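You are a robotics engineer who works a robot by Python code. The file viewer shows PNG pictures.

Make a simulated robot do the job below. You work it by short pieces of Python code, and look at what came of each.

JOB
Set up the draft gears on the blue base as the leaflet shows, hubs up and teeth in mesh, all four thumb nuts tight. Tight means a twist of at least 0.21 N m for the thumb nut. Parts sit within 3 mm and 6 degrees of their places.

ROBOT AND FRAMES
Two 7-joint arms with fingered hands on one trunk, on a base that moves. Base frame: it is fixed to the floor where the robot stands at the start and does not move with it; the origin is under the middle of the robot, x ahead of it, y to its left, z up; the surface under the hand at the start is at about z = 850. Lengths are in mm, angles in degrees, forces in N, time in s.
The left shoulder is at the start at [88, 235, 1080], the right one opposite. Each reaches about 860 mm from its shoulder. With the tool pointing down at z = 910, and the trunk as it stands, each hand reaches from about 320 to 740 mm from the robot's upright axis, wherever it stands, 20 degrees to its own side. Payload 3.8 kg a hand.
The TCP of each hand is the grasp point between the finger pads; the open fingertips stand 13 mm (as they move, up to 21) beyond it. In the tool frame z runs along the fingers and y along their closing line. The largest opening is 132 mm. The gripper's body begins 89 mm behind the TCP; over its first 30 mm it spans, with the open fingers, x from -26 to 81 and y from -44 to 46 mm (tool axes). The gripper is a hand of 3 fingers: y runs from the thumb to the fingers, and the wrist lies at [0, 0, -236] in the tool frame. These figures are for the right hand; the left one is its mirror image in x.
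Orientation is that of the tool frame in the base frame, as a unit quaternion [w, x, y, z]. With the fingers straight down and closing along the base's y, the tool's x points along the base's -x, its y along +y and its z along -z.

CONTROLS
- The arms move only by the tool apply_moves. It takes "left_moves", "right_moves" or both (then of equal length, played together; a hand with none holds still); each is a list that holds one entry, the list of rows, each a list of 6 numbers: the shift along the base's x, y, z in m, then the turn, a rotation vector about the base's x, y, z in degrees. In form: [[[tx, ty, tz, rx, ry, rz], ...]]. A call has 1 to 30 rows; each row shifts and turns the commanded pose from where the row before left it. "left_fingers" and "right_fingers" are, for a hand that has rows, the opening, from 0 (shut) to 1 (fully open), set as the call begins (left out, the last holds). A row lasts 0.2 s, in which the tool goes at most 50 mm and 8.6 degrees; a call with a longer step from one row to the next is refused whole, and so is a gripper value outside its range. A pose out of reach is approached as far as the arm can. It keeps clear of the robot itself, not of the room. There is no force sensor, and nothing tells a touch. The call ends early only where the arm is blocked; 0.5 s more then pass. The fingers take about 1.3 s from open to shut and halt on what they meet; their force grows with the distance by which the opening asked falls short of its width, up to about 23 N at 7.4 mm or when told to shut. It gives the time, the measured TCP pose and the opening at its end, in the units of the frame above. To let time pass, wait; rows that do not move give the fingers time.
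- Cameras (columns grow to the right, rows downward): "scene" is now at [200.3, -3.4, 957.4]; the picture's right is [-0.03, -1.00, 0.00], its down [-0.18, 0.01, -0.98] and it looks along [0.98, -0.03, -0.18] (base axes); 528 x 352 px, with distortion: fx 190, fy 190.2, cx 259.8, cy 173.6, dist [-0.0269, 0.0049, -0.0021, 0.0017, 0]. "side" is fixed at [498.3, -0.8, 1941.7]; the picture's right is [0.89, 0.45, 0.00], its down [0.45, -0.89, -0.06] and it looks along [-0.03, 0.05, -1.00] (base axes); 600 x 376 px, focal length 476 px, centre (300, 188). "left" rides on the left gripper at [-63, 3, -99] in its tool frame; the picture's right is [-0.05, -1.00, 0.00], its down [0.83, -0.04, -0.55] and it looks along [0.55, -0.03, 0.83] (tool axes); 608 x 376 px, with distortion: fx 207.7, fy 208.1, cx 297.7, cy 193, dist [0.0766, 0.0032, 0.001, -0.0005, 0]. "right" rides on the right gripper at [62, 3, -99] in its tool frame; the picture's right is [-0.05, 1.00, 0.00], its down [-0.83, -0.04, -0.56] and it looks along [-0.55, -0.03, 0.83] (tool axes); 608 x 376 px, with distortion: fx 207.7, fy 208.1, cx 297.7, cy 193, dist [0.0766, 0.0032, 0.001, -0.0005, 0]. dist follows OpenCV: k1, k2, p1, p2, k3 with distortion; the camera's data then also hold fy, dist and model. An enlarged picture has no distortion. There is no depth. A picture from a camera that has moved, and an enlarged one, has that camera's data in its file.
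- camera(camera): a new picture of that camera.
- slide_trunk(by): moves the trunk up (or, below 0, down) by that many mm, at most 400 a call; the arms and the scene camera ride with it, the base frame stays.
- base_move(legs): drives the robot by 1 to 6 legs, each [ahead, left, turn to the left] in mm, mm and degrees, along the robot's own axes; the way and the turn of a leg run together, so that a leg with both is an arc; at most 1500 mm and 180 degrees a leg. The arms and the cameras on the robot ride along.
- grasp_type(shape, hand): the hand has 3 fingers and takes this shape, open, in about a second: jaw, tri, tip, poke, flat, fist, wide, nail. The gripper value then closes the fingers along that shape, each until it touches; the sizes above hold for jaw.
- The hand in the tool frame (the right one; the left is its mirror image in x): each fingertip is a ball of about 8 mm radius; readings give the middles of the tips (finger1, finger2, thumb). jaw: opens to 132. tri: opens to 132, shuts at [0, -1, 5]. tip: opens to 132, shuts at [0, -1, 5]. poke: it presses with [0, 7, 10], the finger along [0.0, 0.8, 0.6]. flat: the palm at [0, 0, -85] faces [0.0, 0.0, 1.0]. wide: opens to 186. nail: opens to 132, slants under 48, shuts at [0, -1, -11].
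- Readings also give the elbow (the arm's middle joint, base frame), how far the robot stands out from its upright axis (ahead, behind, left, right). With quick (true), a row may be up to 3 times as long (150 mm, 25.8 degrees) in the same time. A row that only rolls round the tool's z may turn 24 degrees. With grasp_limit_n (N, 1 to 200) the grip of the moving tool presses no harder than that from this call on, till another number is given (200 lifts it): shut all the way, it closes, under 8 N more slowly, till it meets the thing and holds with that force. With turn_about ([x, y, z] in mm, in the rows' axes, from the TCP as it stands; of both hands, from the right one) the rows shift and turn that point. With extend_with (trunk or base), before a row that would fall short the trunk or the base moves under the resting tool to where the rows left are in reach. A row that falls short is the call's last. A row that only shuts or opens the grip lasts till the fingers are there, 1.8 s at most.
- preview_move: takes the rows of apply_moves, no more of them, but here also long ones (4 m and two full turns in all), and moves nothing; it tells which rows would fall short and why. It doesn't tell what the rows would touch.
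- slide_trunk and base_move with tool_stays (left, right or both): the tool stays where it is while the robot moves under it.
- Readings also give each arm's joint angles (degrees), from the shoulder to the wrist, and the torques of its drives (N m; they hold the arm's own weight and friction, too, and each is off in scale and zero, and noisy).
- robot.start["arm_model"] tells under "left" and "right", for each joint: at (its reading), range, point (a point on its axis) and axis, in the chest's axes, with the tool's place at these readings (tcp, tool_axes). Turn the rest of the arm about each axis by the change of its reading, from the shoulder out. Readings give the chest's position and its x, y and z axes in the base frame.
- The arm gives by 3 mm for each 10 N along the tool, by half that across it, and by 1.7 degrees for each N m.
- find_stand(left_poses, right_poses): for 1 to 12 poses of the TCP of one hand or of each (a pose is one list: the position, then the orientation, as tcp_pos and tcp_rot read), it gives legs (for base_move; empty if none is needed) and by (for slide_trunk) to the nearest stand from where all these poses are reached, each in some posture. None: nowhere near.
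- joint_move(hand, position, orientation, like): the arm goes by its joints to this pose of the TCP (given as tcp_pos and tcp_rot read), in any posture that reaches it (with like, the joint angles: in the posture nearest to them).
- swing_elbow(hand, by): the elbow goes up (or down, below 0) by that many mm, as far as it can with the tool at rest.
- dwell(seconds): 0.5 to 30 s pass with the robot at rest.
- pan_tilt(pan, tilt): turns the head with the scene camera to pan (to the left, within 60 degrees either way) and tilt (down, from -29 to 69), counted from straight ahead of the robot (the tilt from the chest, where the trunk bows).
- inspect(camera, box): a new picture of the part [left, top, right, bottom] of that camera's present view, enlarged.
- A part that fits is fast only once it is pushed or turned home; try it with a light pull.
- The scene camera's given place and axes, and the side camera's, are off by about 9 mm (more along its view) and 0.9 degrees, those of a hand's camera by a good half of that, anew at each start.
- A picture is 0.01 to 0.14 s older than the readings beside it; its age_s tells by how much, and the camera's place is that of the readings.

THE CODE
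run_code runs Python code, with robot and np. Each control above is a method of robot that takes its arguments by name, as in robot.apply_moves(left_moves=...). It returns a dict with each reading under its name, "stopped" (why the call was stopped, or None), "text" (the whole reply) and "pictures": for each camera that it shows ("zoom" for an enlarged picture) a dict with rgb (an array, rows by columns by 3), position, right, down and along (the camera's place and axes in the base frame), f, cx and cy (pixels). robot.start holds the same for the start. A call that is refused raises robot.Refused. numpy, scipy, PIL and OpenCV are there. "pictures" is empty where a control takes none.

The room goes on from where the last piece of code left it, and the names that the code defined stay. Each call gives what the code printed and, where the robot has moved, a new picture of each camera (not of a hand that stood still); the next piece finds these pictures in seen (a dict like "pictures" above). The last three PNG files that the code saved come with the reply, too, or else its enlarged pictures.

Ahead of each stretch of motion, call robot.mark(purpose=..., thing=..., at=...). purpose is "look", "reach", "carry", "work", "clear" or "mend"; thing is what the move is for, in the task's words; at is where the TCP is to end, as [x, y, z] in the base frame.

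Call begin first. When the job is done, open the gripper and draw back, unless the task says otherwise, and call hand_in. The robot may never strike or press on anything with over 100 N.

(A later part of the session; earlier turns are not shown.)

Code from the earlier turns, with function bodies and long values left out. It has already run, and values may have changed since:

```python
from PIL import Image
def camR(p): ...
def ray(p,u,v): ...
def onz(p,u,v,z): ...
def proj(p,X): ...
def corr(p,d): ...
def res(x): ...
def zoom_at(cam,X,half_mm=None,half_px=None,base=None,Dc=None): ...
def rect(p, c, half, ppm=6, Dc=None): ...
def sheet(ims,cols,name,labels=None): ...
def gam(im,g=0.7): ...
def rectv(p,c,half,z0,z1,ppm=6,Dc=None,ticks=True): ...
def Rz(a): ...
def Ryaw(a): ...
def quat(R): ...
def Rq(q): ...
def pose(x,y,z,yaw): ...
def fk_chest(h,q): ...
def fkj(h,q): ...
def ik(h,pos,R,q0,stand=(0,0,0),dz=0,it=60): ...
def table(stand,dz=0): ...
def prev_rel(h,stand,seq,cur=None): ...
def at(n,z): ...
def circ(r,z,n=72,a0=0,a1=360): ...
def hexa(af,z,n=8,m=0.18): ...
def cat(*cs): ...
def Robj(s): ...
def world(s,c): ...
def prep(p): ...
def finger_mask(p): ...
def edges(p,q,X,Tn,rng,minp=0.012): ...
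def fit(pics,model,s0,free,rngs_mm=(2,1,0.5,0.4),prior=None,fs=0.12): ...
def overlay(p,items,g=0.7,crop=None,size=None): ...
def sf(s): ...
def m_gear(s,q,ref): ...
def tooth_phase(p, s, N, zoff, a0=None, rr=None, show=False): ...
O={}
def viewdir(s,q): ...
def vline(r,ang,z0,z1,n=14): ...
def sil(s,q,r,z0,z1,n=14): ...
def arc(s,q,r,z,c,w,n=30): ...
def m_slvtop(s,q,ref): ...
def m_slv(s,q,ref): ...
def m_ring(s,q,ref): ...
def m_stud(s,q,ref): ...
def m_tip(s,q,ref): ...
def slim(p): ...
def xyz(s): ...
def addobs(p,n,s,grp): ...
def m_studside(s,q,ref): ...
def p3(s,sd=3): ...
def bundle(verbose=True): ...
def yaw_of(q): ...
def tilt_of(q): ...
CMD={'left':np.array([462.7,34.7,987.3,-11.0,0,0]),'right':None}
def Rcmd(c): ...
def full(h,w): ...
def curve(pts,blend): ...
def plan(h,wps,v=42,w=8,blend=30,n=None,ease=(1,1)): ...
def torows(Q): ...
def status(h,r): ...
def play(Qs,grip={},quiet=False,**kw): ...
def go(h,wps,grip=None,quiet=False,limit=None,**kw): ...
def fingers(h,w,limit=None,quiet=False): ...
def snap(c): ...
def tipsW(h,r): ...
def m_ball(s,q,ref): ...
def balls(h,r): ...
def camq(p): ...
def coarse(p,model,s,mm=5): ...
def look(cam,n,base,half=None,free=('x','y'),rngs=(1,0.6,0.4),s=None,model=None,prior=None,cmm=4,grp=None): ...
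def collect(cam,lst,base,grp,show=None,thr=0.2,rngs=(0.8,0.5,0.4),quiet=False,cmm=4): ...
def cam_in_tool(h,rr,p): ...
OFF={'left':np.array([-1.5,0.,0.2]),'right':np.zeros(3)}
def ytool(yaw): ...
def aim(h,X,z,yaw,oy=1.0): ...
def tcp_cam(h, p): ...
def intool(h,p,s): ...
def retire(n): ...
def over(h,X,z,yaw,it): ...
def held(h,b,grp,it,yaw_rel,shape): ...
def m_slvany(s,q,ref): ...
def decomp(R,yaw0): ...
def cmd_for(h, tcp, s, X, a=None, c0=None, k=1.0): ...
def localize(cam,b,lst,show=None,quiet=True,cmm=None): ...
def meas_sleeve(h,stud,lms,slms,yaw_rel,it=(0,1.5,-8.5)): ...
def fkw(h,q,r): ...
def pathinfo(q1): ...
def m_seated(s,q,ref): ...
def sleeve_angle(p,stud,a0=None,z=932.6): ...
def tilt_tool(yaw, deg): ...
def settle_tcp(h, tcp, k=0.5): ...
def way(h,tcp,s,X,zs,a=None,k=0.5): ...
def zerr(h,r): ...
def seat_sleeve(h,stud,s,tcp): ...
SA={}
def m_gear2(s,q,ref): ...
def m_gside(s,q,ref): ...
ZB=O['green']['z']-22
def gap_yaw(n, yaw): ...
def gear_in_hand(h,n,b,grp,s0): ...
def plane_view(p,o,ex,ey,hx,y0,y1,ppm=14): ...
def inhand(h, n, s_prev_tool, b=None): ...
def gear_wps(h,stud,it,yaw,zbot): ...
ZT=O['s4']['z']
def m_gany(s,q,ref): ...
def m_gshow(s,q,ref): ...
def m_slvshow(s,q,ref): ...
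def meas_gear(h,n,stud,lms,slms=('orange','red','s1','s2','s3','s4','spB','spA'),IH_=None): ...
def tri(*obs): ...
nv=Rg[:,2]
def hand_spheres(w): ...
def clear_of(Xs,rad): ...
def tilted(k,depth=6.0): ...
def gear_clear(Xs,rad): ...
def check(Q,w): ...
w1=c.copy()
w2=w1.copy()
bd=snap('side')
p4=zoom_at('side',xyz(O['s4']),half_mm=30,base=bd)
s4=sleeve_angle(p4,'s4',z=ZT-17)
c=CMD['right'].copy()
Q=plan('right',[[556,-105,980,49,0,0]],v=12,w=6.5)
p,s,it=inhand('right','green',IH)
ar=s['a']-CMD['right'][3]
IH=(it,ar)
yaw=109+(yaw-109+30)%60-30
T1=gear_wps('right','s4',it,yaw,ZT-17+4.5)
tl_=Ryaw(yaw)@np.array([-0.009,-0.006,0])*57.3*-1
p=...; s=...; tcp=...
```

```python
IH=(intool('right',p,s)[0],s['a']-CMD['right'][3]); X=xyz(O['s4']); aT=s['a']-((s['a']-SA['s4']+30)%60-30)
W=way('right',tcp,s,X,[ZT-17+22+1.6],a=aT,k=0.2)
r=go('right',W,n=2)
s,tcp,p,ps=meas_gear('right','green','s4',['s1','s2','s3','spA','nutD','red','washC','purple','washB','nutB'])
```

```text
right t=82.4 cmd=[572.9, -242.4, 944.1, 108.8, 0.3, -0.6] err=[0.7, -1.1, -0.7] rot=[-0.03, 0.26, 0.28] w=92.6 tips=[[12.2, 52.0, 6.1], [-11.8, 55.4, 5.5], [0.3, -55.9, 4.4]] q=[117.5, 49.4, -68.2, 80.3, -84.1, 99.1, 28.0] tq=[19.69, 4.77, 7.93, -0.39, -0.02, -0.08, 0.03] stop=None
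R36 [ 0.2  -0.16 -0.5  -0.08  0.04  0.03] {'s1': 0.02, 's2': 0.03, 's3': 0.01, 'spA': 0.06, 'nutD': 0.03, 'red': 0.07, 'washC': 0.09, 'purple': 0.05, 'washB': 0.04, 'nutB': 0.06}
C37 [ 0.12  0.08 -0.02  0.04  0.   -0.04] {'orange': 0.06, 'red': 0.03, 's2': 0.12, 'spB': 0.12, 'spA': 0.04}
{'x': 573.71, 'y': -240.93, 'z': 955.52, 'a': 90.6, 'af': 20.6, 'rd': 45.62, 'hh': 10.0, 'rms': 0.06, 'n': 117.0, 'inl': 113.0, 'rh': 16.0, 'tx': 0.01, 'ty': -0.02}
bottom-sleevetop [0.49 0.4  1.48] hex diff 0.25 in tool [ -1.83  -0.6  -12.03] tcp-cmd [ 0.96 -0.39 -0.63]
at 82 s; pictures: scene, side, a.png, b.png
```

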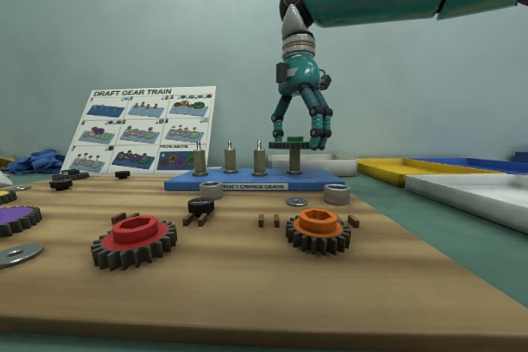

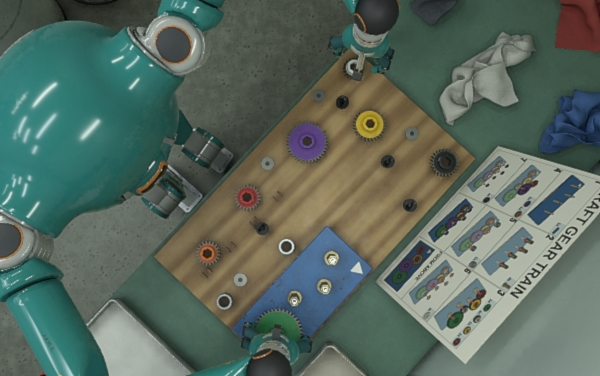

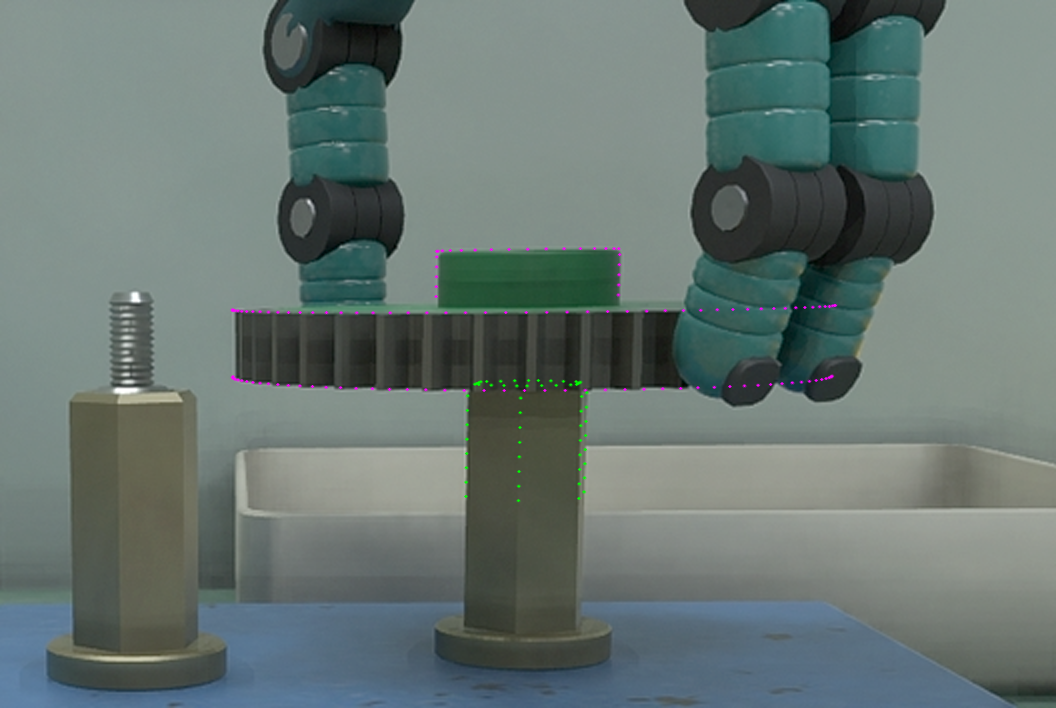

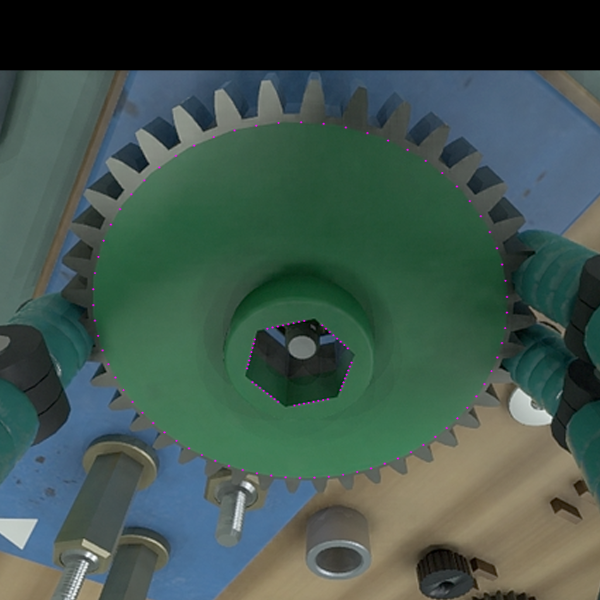

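```python
def quick_gear(h,n):
    b=snap(h); p,s,it=inhand(h,n,IH,b); return p,s,it
aT=s['a']-((s['a']-SA['s4']+30)%60-30)
W=way('right',tcp,s,X,[ZT-17+22-0.5,ZT-17+22-8,ZT-39.2],a=aT,k=0.2)
r=go('right',W[:2],v=3.5,blend=0.5)
p,s1_,it=quick_gear('right','green'); print(sf(s1_),it.round(2))
assert s1_['z']<ZT-17+22-6
r=go('right',W[2:],v=10)
p,s1_,it=quick_gear('right','green'); print(sf(s1_),it.round(2))
bs=snap('scene'); gs=localize('scene',bs,['orange','red','s1','s2','s3','spB','spA']); ps=zoom_at('scene',[X[0],X[1],905],half_px=36,base=bs); ps['grp']=gs
Image.fromarray(overlay(ps,[(m_gshow,dict(s,x=X[0],y=X[1],z=ZT-39,tx=0,ty=0))])).save('a.png')
```

```text
right t=84.3 cmd=[572.7, -243.0, 934.5, 108.5, 0.3, -0.6] err=[1.3, -0.8, -1.3] rot=[-0.11, 0.3, 0.02] w=91.3 tips=[[12.2, 52.0, 6.1], [-11.8, 55.4, 5.5], [-0.2, -56.6, 4.6]] q=[116.5, 49.6, -68.4, 81.2, -84.5, 98.3, 28.8] tq=[20.37, 5.71, 8.27, -0.17, 0.05, 0.03, 0.02] stop=None
{'x': 572.29, 'y': -240.35, 'z': 946.16, 'a': 89.98, 'af': 20.6, 'rd': 45.62, 'hh': 10.0, 'rms': 0.06, 'n': 118.0, 'inl': 112.0, 'rh': 16.0, 'tx': -0.64, 'ty': 0.14} [ -2.05  -0.85 -12.  ]
right t=85.9 cmd=[572.7, -243.0, 898.3, 108.5, 0.3, -0.6] err=[0.7, 0.7, 0.5] rot=[-0.02, 0.24, 0.02] w=91.1 tips=[[12.3, 51.6, 4.2], [-12.3, 54.6, 4.6], [-0.2, -56.6, 4.6]] q=[113.2, 49.3, -69.5, 82.7, -86.7, 95.1, 29.3] tq=[19.04, 4.73, 7.85, -0.39, -0.02, -0.1, -0.03] stop=None
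{'x': 572.92, 'y': -241.45, 'z': 910.86, 'a': 90.18, 'af': 20.6, 'rd': 45.62, 'hh': 10.0, 'rms': 0.07, 'n': 98.0, 'inl': 86.0, 'rh': 16.0, 'tx': -0.33, 'ty': 0.13} [ -1.99  -0.78 -12.1 ]
C38 [ 0.21  0.15 -0.01  0.04  0.   -0.05] {'orange': 0.07, 'red': 0.03, 's2': 0.14, 'spB': 0.13, 'spA': 0.04}
at 86 s; pictures: scene, right, side, a.png
```

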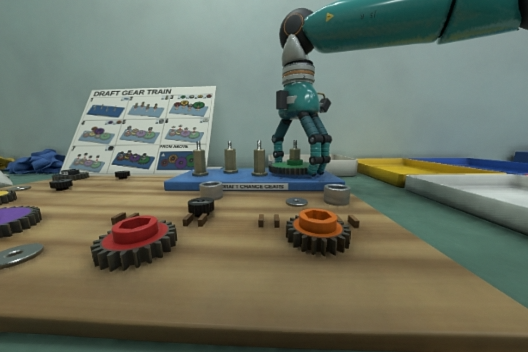

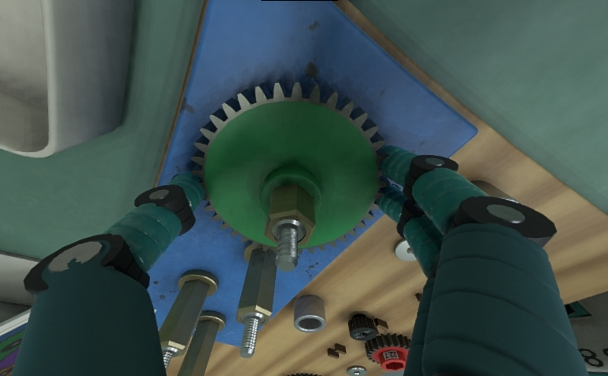

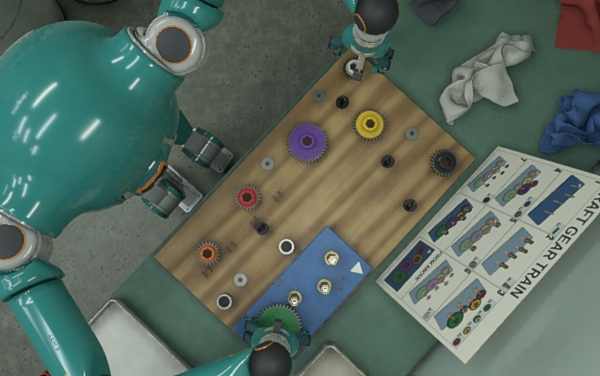

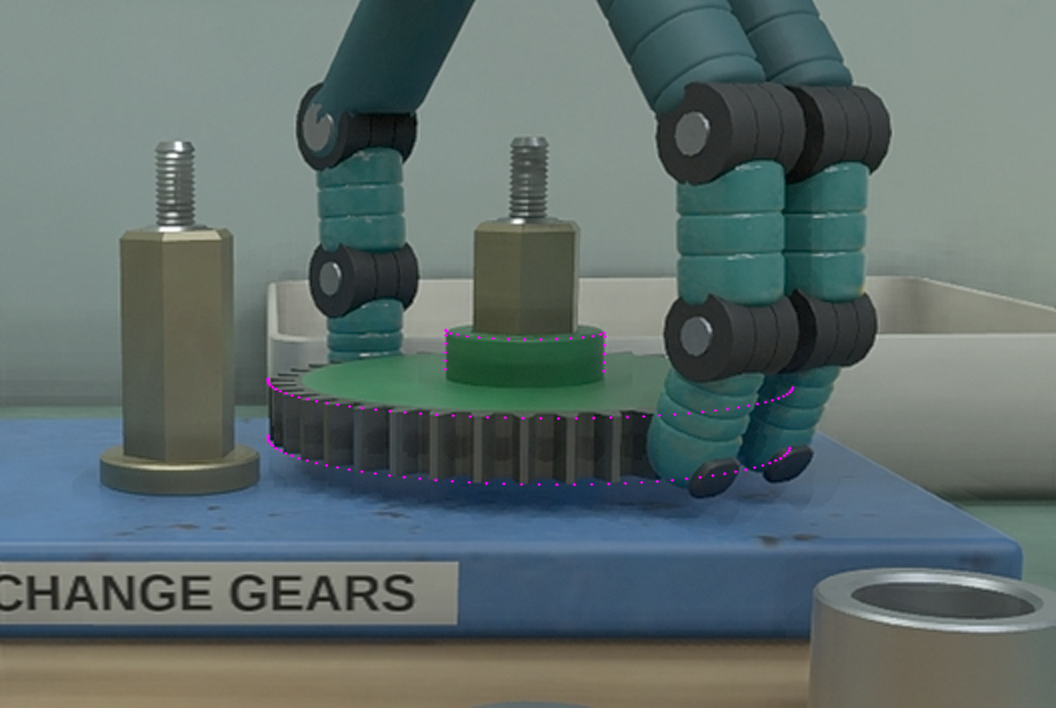

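```python
robot.mark(purpose='clear',thing='green gear',at=[573,-243,975])
c=CMD['right'].copy(); dn=c.copy(); dn[2]-=1.2
r=play({'right':np.array([c,dn,dn,dn])},{'right':118},quiet=True)
c=CMD['right'].copy(); y=gap_yaw('red',92); g=aim('right',xyz(O['red']),ZB+11.6,y,0.6); print(y,g)
Q=plan('right',[[c[0],c[1],985,c[3]],[g[0],g[1],965,y],[g[0],g[1],900,y]],blend=[14,40])
k=int(np.argmax(Q[:,2]>955))
r=play({'right':Q[:k+1]},quiet=True)
robot.mark(purpose='reach',thing='red gear',at=[381,-20,876])
r=play({'right':Q[k:]},{'right':74})
b=snap('right'); p,s=gear_in_hand('right','red',b,None,dict(O['red'])); it,Rr=intool('right',p,s); print(sf(s),it.round(2))
Image.fromarray(overlay(p,[(m_gear,s)],crop=3,size=600)).save('a.png')
```

```text
98.9174616224043 [np.float64(382.15454383213336), np.float64(-20.08705248865894), np.float64(875.7992641673325), np.float64(98.9174616224043)]
right t=90.6 cmd=[382.2, -20.1, 900.0, 98.9, 0.0, 0.0] err=[0.1, -1.4, -0.9] rot=[-0.15, -0.17, 0.17] w=73.4 tips=[[12.1, 43.7, 5.4], [-12.1, 45.6, 4.8], [0.3, -46.4, 3.6]] q=[124.5, 28.3, -72.8, 108.9, -80.8, 90.4, 88.0] tq=[13.2, 4.39, 6.18, -0.58, 0.08, 0.0, -0.05] stop=None
{'x': 380.82, 'y': -20.41, 'z': 885.87, 'a': 8.12, 'af': 20.6, 'rd': 23.12, 'hh': 10.0, 'rms': 0.03, 'n': 120.0, 'inl': 120.0, 'rh': 16.0, 'tx': 0.35, 'ty': 0.02} [-0.83  1.27 12.58]
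at 91 s; pictures: scene, right, side, a.png
```

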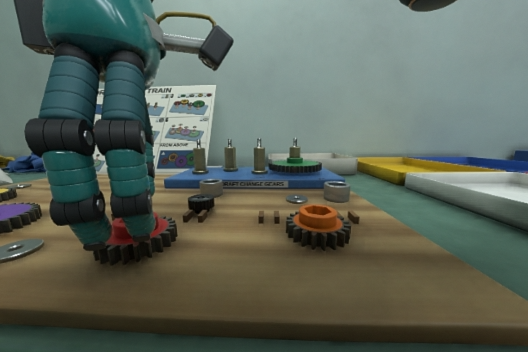

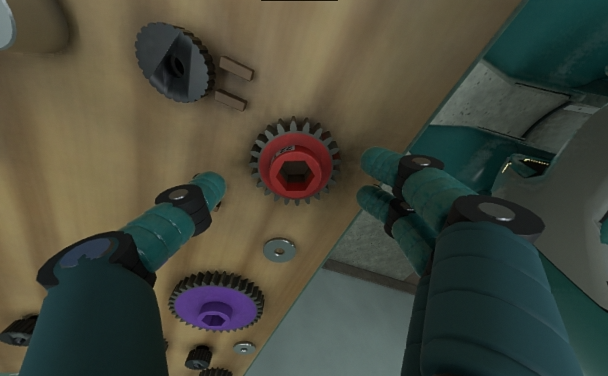

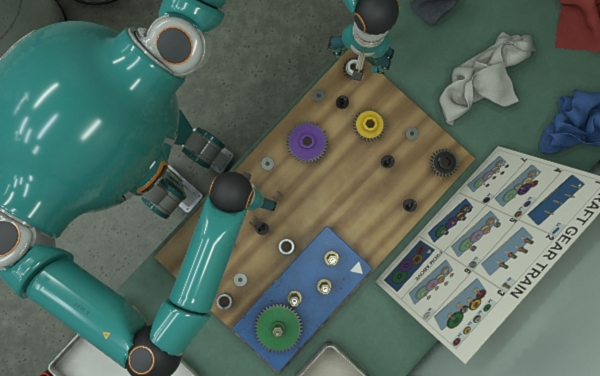

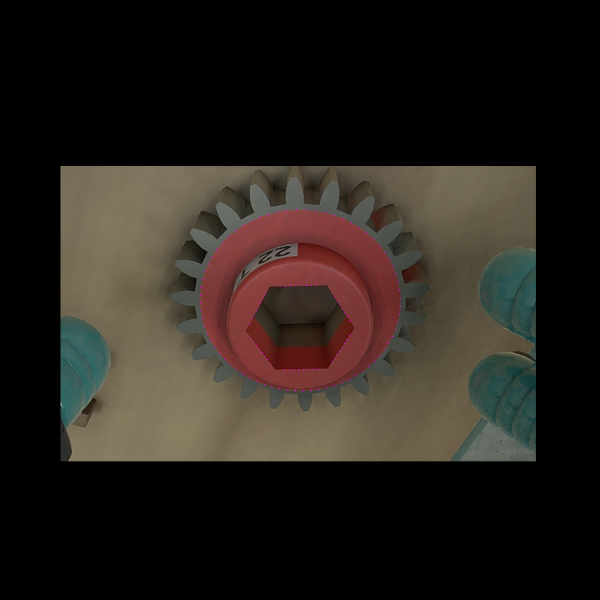

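```python
def tool_step(h,d):
    c=CMD[h].copy(); c[:3]+=Rcmd(c)@np.array(d,float); return c
r=go('right',[tool_step('right',[-0.6,0.5,24.3])],v=10)
b=snap('right'); p,s=gear_in_hand('right','red',b,None,dict(O['red'])); it,Rr=intool('right',p,s); print(sf(s),it.round(2))
bs=snap('scene'); gs=localize('scene',bs,['orange','s1','s2','s3','s4','spB','spA'])
ps=zoom_at('scene',xyz(O['red'])-[0,0,12],half_px=62,base=bs); Image.fromarray(overlay(ps,[],g=0.55)).save('a.png')
```

```text
right t=91.9 cmd=[381.6, -19.6, 875.7, 98.9, 0.0, 0.0] err=[-1.2, -0.1, 0.7] rot=[-0.15, -0.17, 0.17] w=73.4 tips=[[11.5, 44.7, 5.1], [-12.1, 45.6, 4.8], [0.3, -46.4, 3.6]] q=[122.6, 27.5, -74.8, 109.4, -83.4, 88.8, 88.5] tq=[13.66, 3.72, 6.11, -0.65, 0.16, 0.01, -0.05] stop=None
{'x': 380.62, 'y': -20.38, 'z': 886.39, 'a': 8.14, 'af': 20.6, 'rd': 23.12, 'hh': 10.0, 'rms': 0.04, 'n': 119.0, 'inl': 114.0, 'rh': 16.0, 'tx': 0.47, 'ty': 0.03} [  0.57   0.57 -10.21]
C39 [ 0.12  0.11  0.2   0.04  0.01 -0.04] {'orange': 0.05, 's2': 0.12, 'spB': 0.05, 'spA': 0.1}
at 92 s; pictures: scene, right, side, a.png
```

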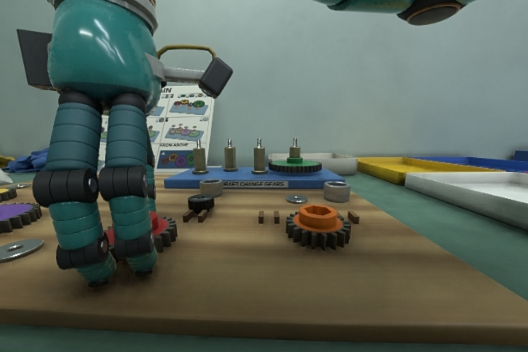

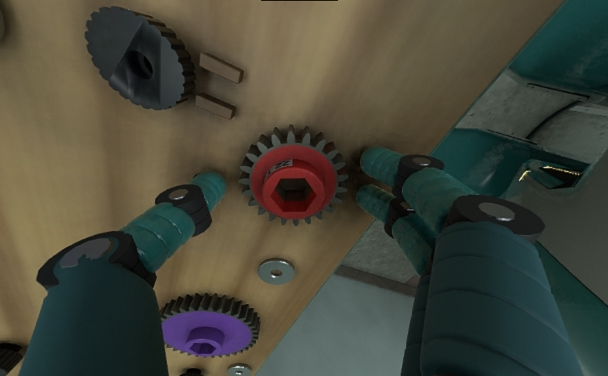

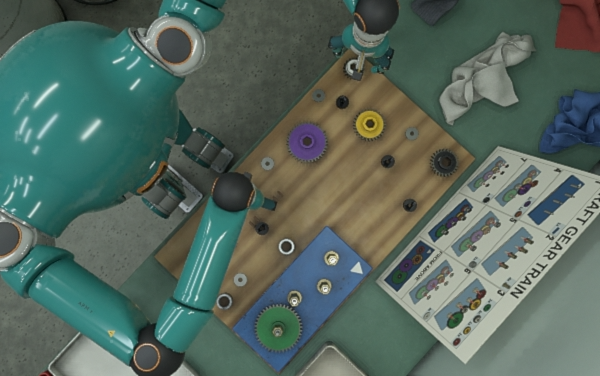

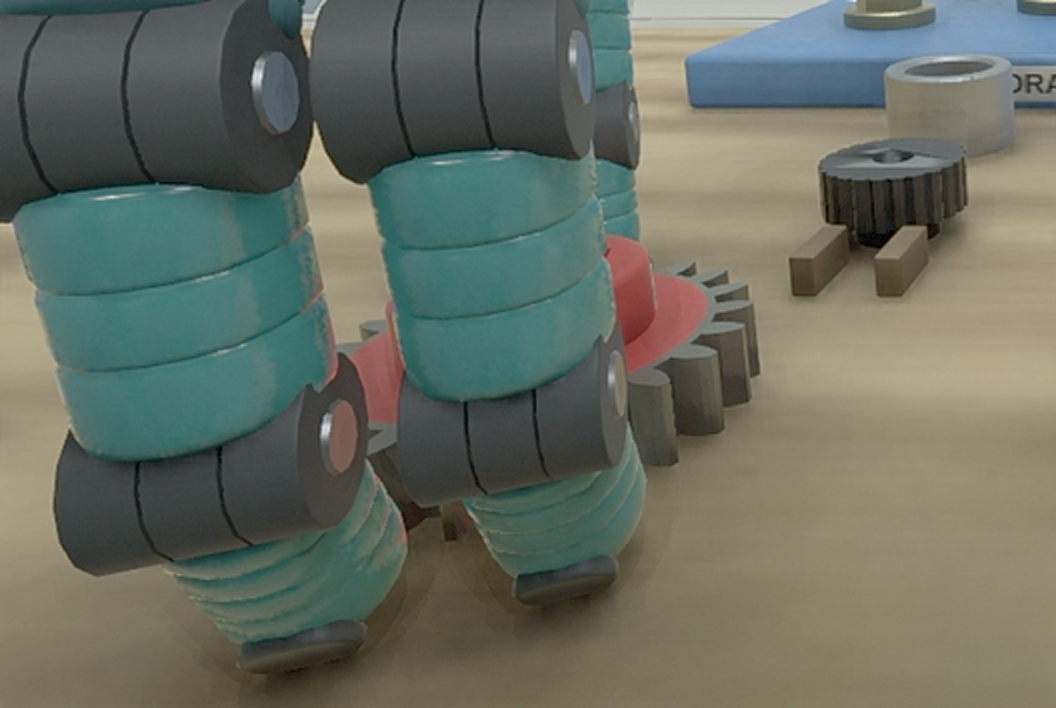

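```python
c=CMD['right'].copy(); dn=tool_step('right',[0.3,0,1.8])
r=play({'right':np.array([c,dn,dn,dn,dn,dn])},{'right':0},grasp_limit_n=15)
b=snap('right'); p,s=gear_in_hand('right','red',b,None,s); it,Rr=intool('right',p,s); print(sf(s),it.round(2))
Image.fromarray(overlay(p,[(m_gear,s)],crop=2,size=700)).save('a.png')
```

```text
right t=93.4 cmd=[381.6, -19.9, 873.9, 98.9, 0.0, 0.0] err=[-2.1, -0.2, 3.3] rot=[-0.07, -0.09, 0.17] w=55.7 tips=[[12.1, 37.3, 5.6], [-11.7, 36.6, 5.9], [0.8, -37.1, 5.0]] q=[122.5, 27.6, -74.7, 109.5, -83.4, 88.8, 88.5] tq=[11.94, 4.34, 4.62, -0.46, -0.31, 0.2, 0.01] stop=None
{'x': 379.84, 'y': -19.47, 'z': 885.89, 'a': 8.33, 'af': 20.6, 'rd': 23.12, 'hh': 10.0, 'rms': 0.04, 'n': 119.0, 'inl': 113.0, 'rh': 16.0, 'tx': 0.49, 'ty': 0.04} [  0.75   0.06 -10.21]
at 93 s; pictures: scene, right, side, a.png
```

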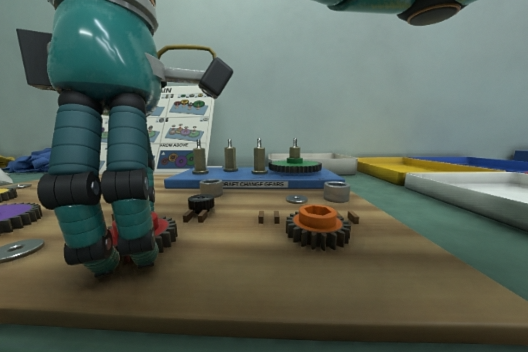

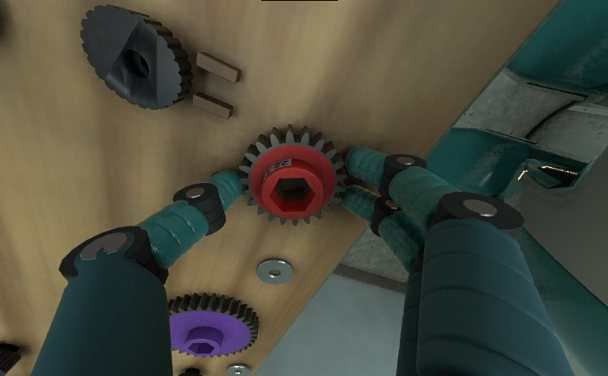

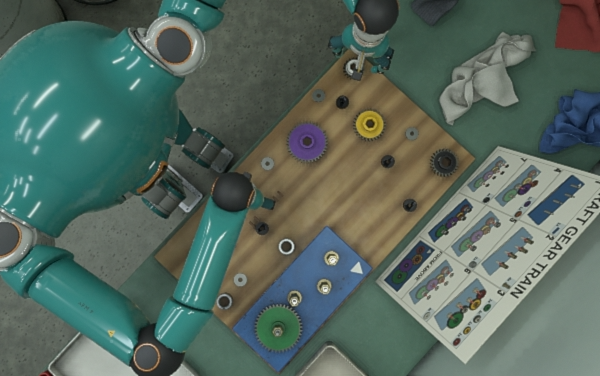

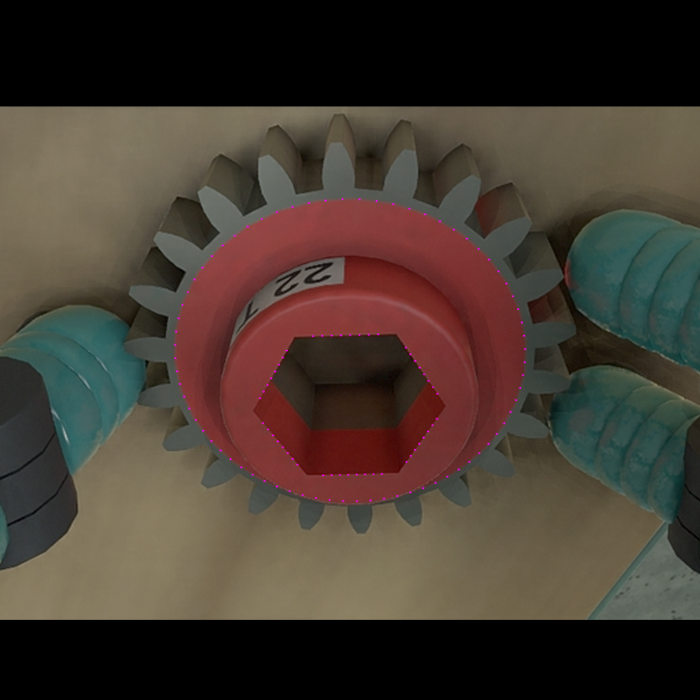

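```python
c=CMD['right'].copy(); up=c.copy(); up[2]+=1.4
r=play({'right':np.array([c,up,up,up,up])})
b=snap('right'); p,s=gear_in_hand('right','red',b,None,s); it,Rr=intool('right',p,s); print(sf(s),it.round(2))
Image.fromarray(overlay(p,[(m_gear,s)],crop=2,size=700)).save('a.png')
```

```text
right t=94.8 cmd=[381.6, -19.9, 875.3, 98.9, 0.0, 0.0] err=[-0.5, 0.1, 0.7] rot=[-0.07, -0.09, 0.17] w=51.7 tips=[[11.9, 33.3, 5.0], [-11.9, 33.9, 4.7], [-0.3, -34.3, 3.9]] q=[122.5, 27.7, -74.7, 109.6, -83.4, 88.8, 88.5] tq=[12.87, 4.07, 5.06, -1.39, -0.61, 0.18, -0.07] stop=None
{'x': 378.45, 'y': -21.24, 'z': 886.68, 'a': 8.81, 'af': 20.6, 'rd': 23.12, 'hh': 10.0, 'rms': 0.04, 'n': 118.0, 'inl': 114.0, 'rh': 16.0, 'tx': 0.58, 'ty': -0.35} [  0.86   1.02 -10.53]
at 95 s; pictures: scene, right, side, a.png
```

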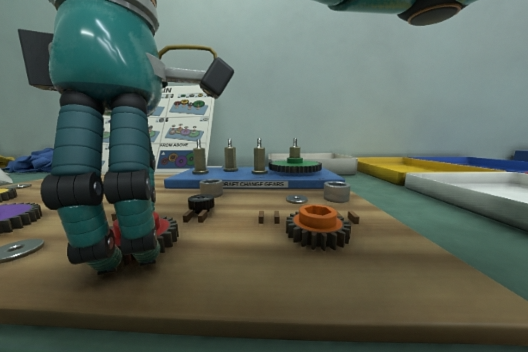

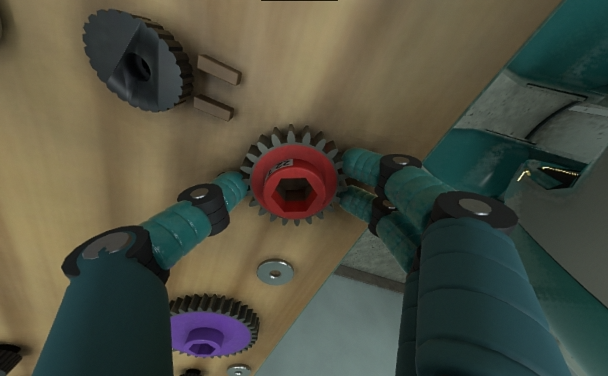

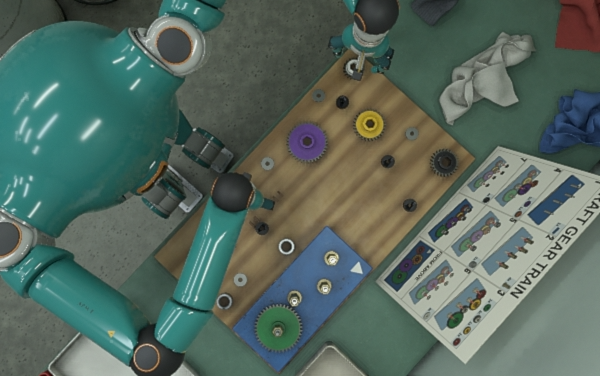

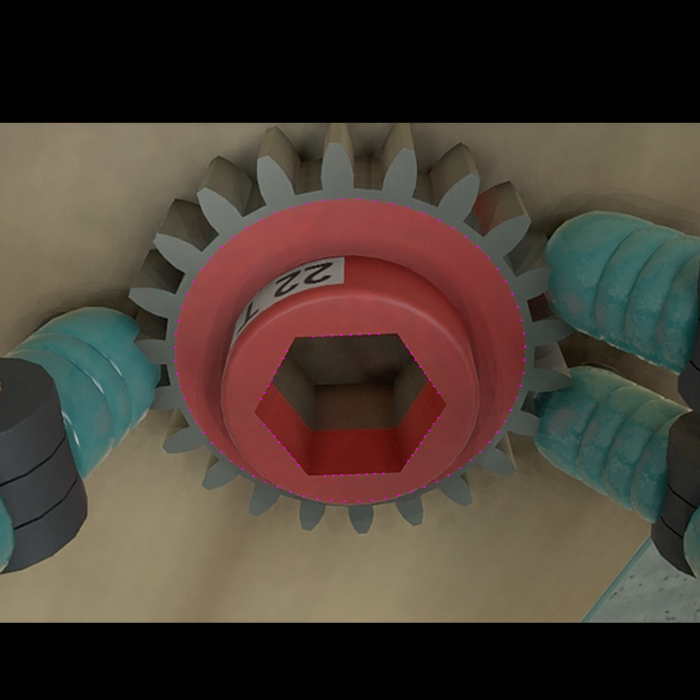

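```python
retire('red'); IH=(it,s['a']-CMD['right'][3])
robot.mark(purpose='carry',thing='red gear',at=[609,-55,900])
c=CMD['right'].copy(); r=go('right',[[c[0],c[1],896,c[3]]],v=8)
p,s,it=inhand('right','red',IH); print(sf(s),it.round(2),intool('right',p,s)[1][:,2].round(3))
bs=snap('scene'); ps=zoom_at('scene',xyz(s)-[0,0,14],half_px=55,base=bs); Image.fromarray(overlay(ps,[],g=0.55)).save('a.png')
bd=snap('side'); ims=[]
for st_ in ('s1','s2','s3'):
    p4=zoom_at('side',xyz(O[st_]),half_mm=30,base=bd); s4=sleeve_angle(p4,st_,z=ZT-17); print(st_,sf(s4)); ims.append(overlay(p4,[(m_seated,s4)],crop=2.2,size=250))
    if s4['inl']>40: SA[st_]=s4['a']%60
sheet(ims,3,'b.png')
```

```text
right t=96.0 cmd=[381.6, -19.9, 896.0, 98.9, 0.0, 0.0] err=[2.3, -0.4, -0.6] rot=[-0.15, -0.17, 0.17] w=51.3 tips=[[11.9, 33.3, 5.0], [-11.9, 33.9, 4.7], [-0.3, -34.3, 3.9]] q=[124.1, 28.1, -73.0, 108.8, -81.3, 90.3, 87.9] tq=[14.6, 4.05, 6.68, -0.89, 0.05, 0.0, 0.01] stop=None
{'x': 381.91, 'y': -20.55, 'z': 906.24, 'a': 9.11, 'af': 20.6, 'rd': 23.12, 'hh': 10.0, 'rms': 0.04, 'n': 119.0, 'inl': 115.0, 'rh': 16.0, 'tx': 0.81, 'ty': -0.62} [  0.98   0.96 -10.36] [ 0.016  0.012 -1.   ]
s1 {'rb': 7.25, 'at': 17.9, 'af': 20.0, 'rf': 15.95, 'hf': 43.3, 'x': 609.1, 'y': -55.03, 'z': 932.04, 'a': 21.21, 'rms': 0.03, 'n': 50.0, 'inl': 49.0}
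s2 {'rb': 7.25, 'at': 17.9, 'af': 20.0, 'rf': 15.95, 'hf': 43.3, 'x': 622.48, 'y': -116.55, 'z': 932.04, 'a': 28.06, 'rms': 0.02, 'n': 50.0, 'inl': 50.0}
s3 {'rb': 7.25, 'at': 17.9, 'af': 20.0, 'rf': 15.95, 'hf': 43.3, 'x': 575.41, 'y': -168.9, 'z': 932.04, 'a': 33.13, 'rms': 0.04, 'n': 50.0, 'inl': 50.0}
at 96 s; pictures: scene, right, side, a.png, b.png
```

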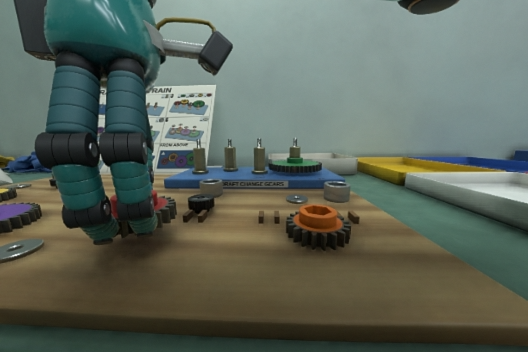

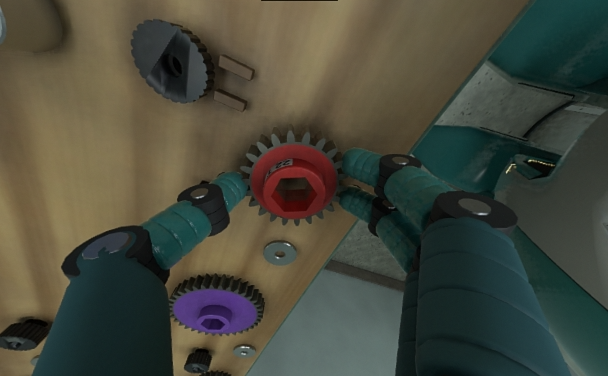

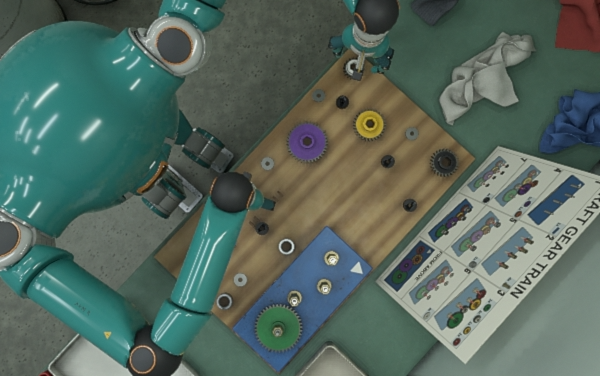

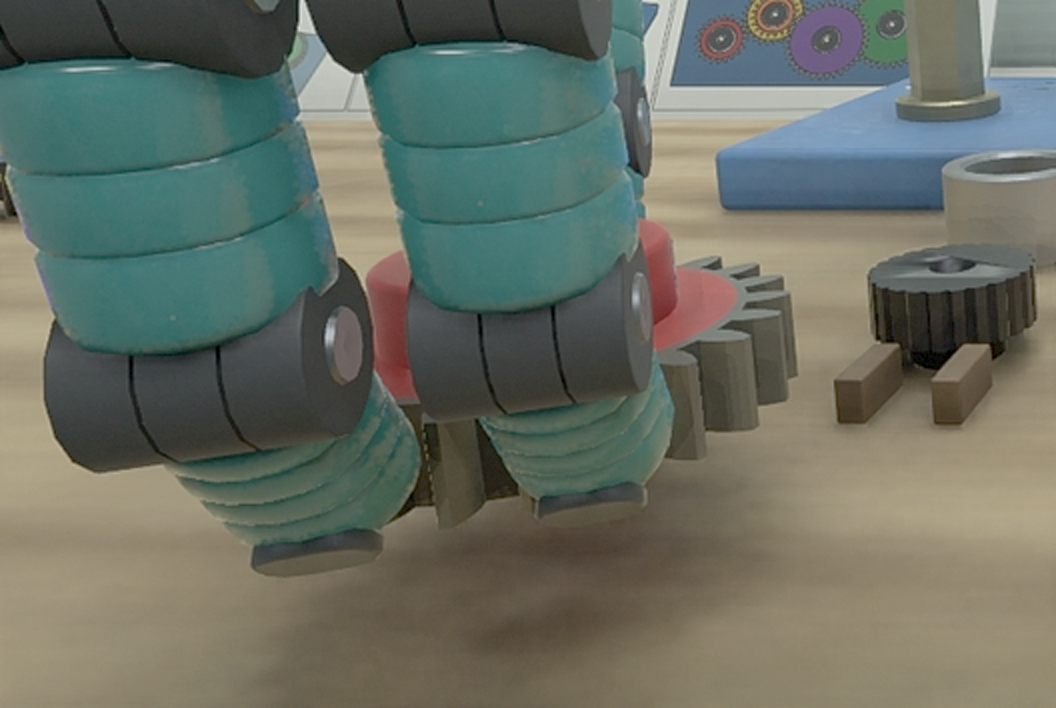

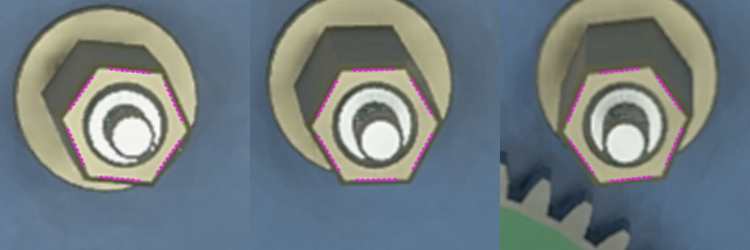

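```python
def level_tilt(Rr,yaw):
    # hand tilt that levels the held part (Rr: its turn in the tool frame)
    n_=Ryaw(yaw)@Rr[:,2]; rv=np.degrees(np.cross(n_,[0,0,1.])); return [rv[0],rv[1]]
def hover_pose(h,stud,it,Rr,yaw,zbot):
    tl=level_tilt(Rr,yaw); Rt=Rcmd([0,0,0,yaw]+tl); X=xyz(O[stud]); t=np.array([X[0],X[1],zbot+22])-Rt@it-OFF[h]; return list(t)+[yaw]+tl
def hex_yaw(stud,ar,near): y=SA[stud]-ar; return near+(y-near+30)%60-30
def carry_checked(h,n,Q,splits,tol=0.7):
    global IH
    z0=IH[0][2]; k0=0
    for k in list(splits)+[len(Q)-1]:
        r=play({h:Q[k0:k+1]},quiet=True); k0=k
        p,s,it=inhand(h,n,IH); print(CMD[h].round(0),'w',r[h+'_width'],it.round(2),round(s['a']-CMD[h][3],1),s['inl'])
        IH=(it,s['a']-CMD[h][3])
        if it[2]-z0>tol or s['inl']<60: raise RuntimeError('slipping')
    return r
OFF['right']=np.array([0.3,-0.3,-0.3])
Rr=intool('right',p,s)[1]; IH=(it,s['a']-CMD['right'][3]); yaw=hex_yaw('s1',IH[1],100); T1=hover_pose('right','s1',it,Rr,yaw,ZT-17+3.5); print(T1)
c=CMD['right'].copy(); mid=[500,-38,945,(c[3]+yaw)/2]
Q1=plan('right',[[c[0]+10,c[1],915,c[3]],mid],v=24,blend=15)
r=carry_checked('right','red',Q1,[])
Q2=plan('right',[[550,-46,972,yaw]+T1[4:],[T1[0],T1[1],972]+T1[3:],T1],v=20,blend=[20,8])
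r=carry_checked('right','red',Q2,[]); print(status('right',r))
s,tcp,p,ps=meas_gear('right','red','s1',['s2','spA','nutD','purple','yellow','washB','nutB','nutC','washA','nutA','washD'],slms=('orange','s2','s3','s4','spB','spA'))
```

```text
[np.float64(609.4317611971289), np.float64(-53.975496545986864), np.float64(947.4479396254326), np.float64(111.02302733158922), np.float64(-1.1023594001899983), np.float64(0.3349850773153016)]
[500. -38. 945. 105.   0.   0.] w 51.3 [  1.01   0.93 -10.27] -89.9 117
[609. -54. 947. 111.  -1.   0.] w 51.3 [  1.02   0.86 -10.23] -89.9 115
right t=100.1 cmd=[609.4, -54.0, 947.4, 111.0, -1.1, 0.3] err=[-0.1, 0.6, 0.3] rot=[0.09, 0.22, -0.15] w=51.3 tips=[[11.9, 33.3, 5.0], [-11.9, 33.9, 4.7], [-0.3, -34.3, 3.9]] q=[129.6, 15.8, -73.5, 44.6, -83.6, 99.0, 25.6] tq=[18.95, 6.53, 4.51, -0.2, -0.08, -0.08, 0.03] stop=None
R40 [ 0.41  0.39 -0.6  -0.06  0.04 -0.09] {'s2': 0.04, 'spA': 0.02, 'nutD': 0.04, 'purple': 0.02, 'yellow': 0.11, 'nutB': 0.07, 'washA': 0.09, 'nutA': 0.03, 'washD': 0.05}
C41 [ 0.14  0.07  0.1   0.04  0.02 -0.04] {'orange': 0.05, 's2': 0.14, 'spB': 0.07, 'spA': 0.11}
{'x': 609.37, 'y': -54.89, 'z': 957.44, 'a': 21.07, 'af': 20.6, 'rd': 23.12, 'hh': 10.0, 'rms': 0.04, 'n': 120.0, 'inl': 117.0, 'rh': 16.0, 'tx': -0.13, 'ty': 0.07}
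bottom-sleevetop [0.1  0.39 3.4 ] hex diff -0.15 in tool [  1.03   0.86 -10.26] tcp-cmd [ 0.29  0.14 -0.29]
at 100 s; pictures: scene, right, side, a.png, b.png
```

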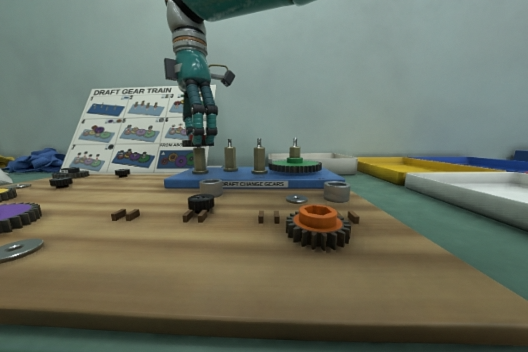

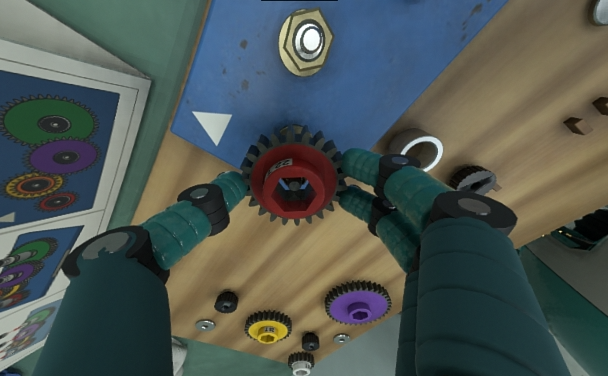

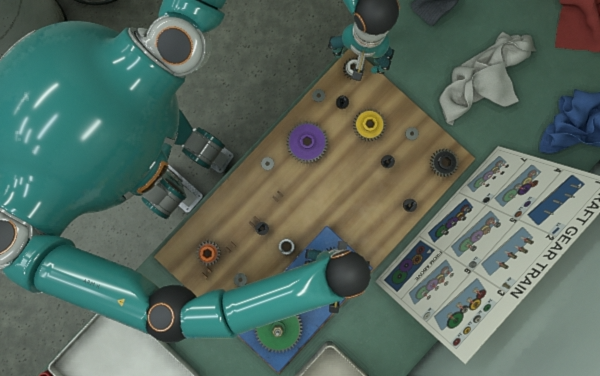

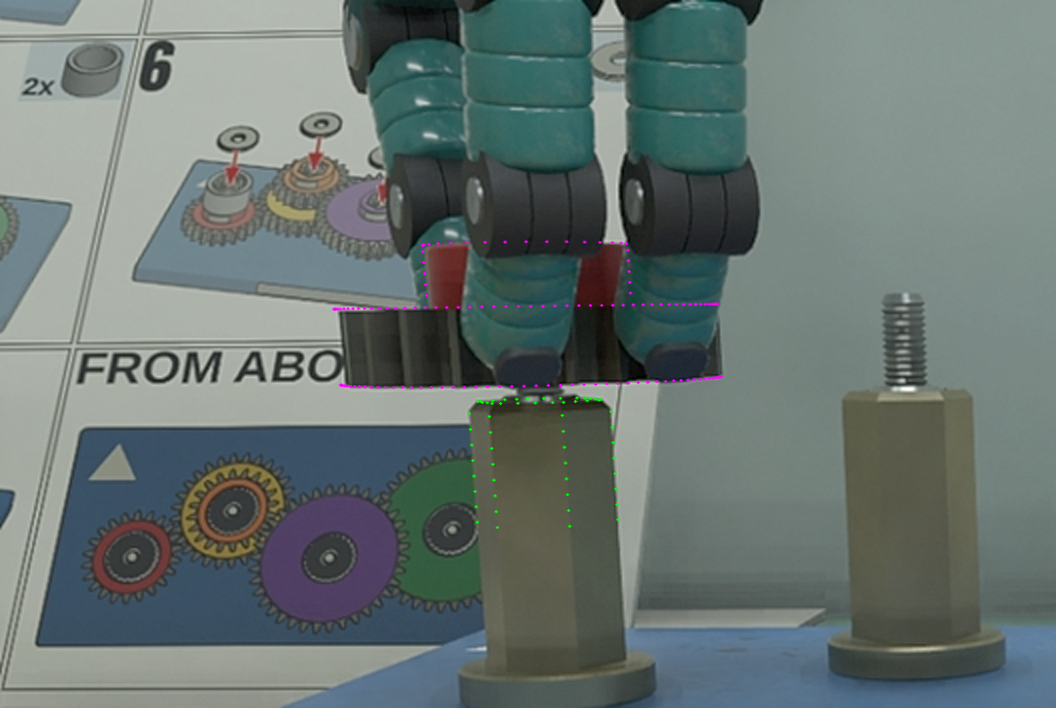

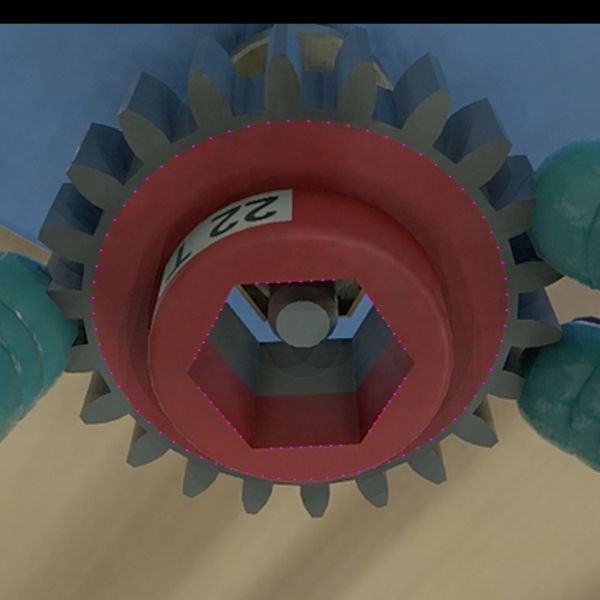

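```python
def m_gscene(s,q,ref):
    d=viewdir(ref,q); bb=np.degrees(np.arctan2(d[1],d[0]))
    return cat(circ(s['rd'],-10,60,bb-120,bb+120),circ(16,-10,24,bb-70,bb+70),vline(16,bb+87,-8,-2,5),vline(16,bb-87,-8,-2,5))
bs=snap('scene'); gs=localize('scene',bs,['orange','s2','s3','s4','spB','spA']); X4=xyz(O['s4']); ps=zoom_at('scene',[X4[0],X4[1],905],half_px=36,base=bs); ps['grp']=gs
sG=fit([ps],m_gscene,dict(O['green'],x=X4[0],y=X4[1],z=910,a=90),['x','y','z'],(1,0.6,0.4),prior={'x':(X4[0],0.2),'y':(X4[1],0.2)}); print(sf(sG))
ZL=sG['z']
def insert(h,n,stud,s,tcp,ztop,a_mesh=None,k=0.2):
    global IH
    X=xyz(O[stud]); aT=s['a']-((s['a']-SA[stud]+30)%60-30); IH=(intool(h,p,s)[0],s['a']-CMD[h][3])
    W=way(h,tcp,s,X,[ZT+5+0.8,ZT+5-7,ztop-0.5],a=aT,k=k)
    r=go(h,W[:2],v=3.5,blend=0.5)
    _,s1_,it=quick_gear(h,n); print(sf(s1_),it.round(2))
    assert s1_['z']<ZT+5-5
    return W
W=insert('right','red','s1',s,tcp,ZL)
r=go('right',W[2:],v=11)
_,s1_,it=quick_gear('right','red'); print(sf(s1_),it.round(2))
X=xyz(O['s1']); bs=snap('scene'); gs=localize('scene',bs,['orange','s2','s3','s4','spB','spA']); ps=zoom_at('scene',[X[0],X[1],905],half_px=30,base=bs); ps['grp']=gs
Image.fromarray(overlay(ps,[(m_gshow,dict(s,x=X[0],y=X[1],z=ZL,tx=0,ty=0))])).save('a.png')
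```

```text
C42 [ 0.14  0.08  0.11  0.04  0.02 -0.04] {'orange': 0.05, 's2': 0.13, 'spB': 0.07, 'spA': 0.11}
{'x': 573.24, 'y': -241.31, 'z': 910.22, 'a': 90.0, 'af': 20.6, 'rd': 45.62, 'hh': 10.0, 'rms': 0.19, 'n': 87.0, 'inl': 58.0, 'rh': 16.0}
right t=101.3 cmd=[609.3, -54.3, 937.0, 111.2, -1.0, 0.3] err=[0.8, -0.6, 0.2] rot=[-0.0, 0.13, 0.27] w=51.3 tips=[[11.9, 33.3, 5.0], [-11.9, 33.9, 4.7], [-0.3, -34.3, 3.9]] q=[128.5, 16.3, -73.8, 46.2, -84.0, 98.0, 25.8] tq=[18.06, 6.51, 3.98, -0.7, -0.3, 0.33, 0.01] stop=None
{'x': 608.42, 'y': -57.2, 'z': 946.74, 'a': 21.54, 'af': 20.6, 'rd': 23.12, 'hh': 10.0, 'rms': 0.04, 'n': 120.0, 'inl': 120.0, 'rh': 16.0, 'tx': 1.25, 'ty': 0.41} [  1.12   0.79 -10.32]
right t=102.8 cmd=[609.3, -54.3, 899.7, 111.2, -1.0, 0.3] err=[0.3, -1.3, 0.9] rot=[-0.07, 0.04, 0.27] w=51.0 tips=[[12.4, 33.0, 5.0], [-11.9, 33.9, 4.7], [-0.3, -34.3, 3.9]] q=[125.2, 16.3, -75.1, 48.5, -85.4, 94.8, 27.1] tq=[17.47, 5.87, 4.3, -0.41, -0.21, -0.11, 0.01] stop=None
{'x': 608.97, 'y': -55.31, 'z': 910.14, 'a': 21.59, 'af': 20.6, 'rd': 23.12, 'hh': 10.0, 'rms': 0.06, 'n': 93.0, 'inl': 86.0, 'rh': 16.0, 'tx': -0.5, 'ty': 0.22} [  1.01   0.42 -10.29]
C43 [-0.08  0.06  0.02  0.03 -0.01 -0.02] {'orange': 0.06, 's2': 0.09, 'spB': 0.05, 'spA': 0.12}
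at 103 s; pictures: scene, right, side, a.png
```

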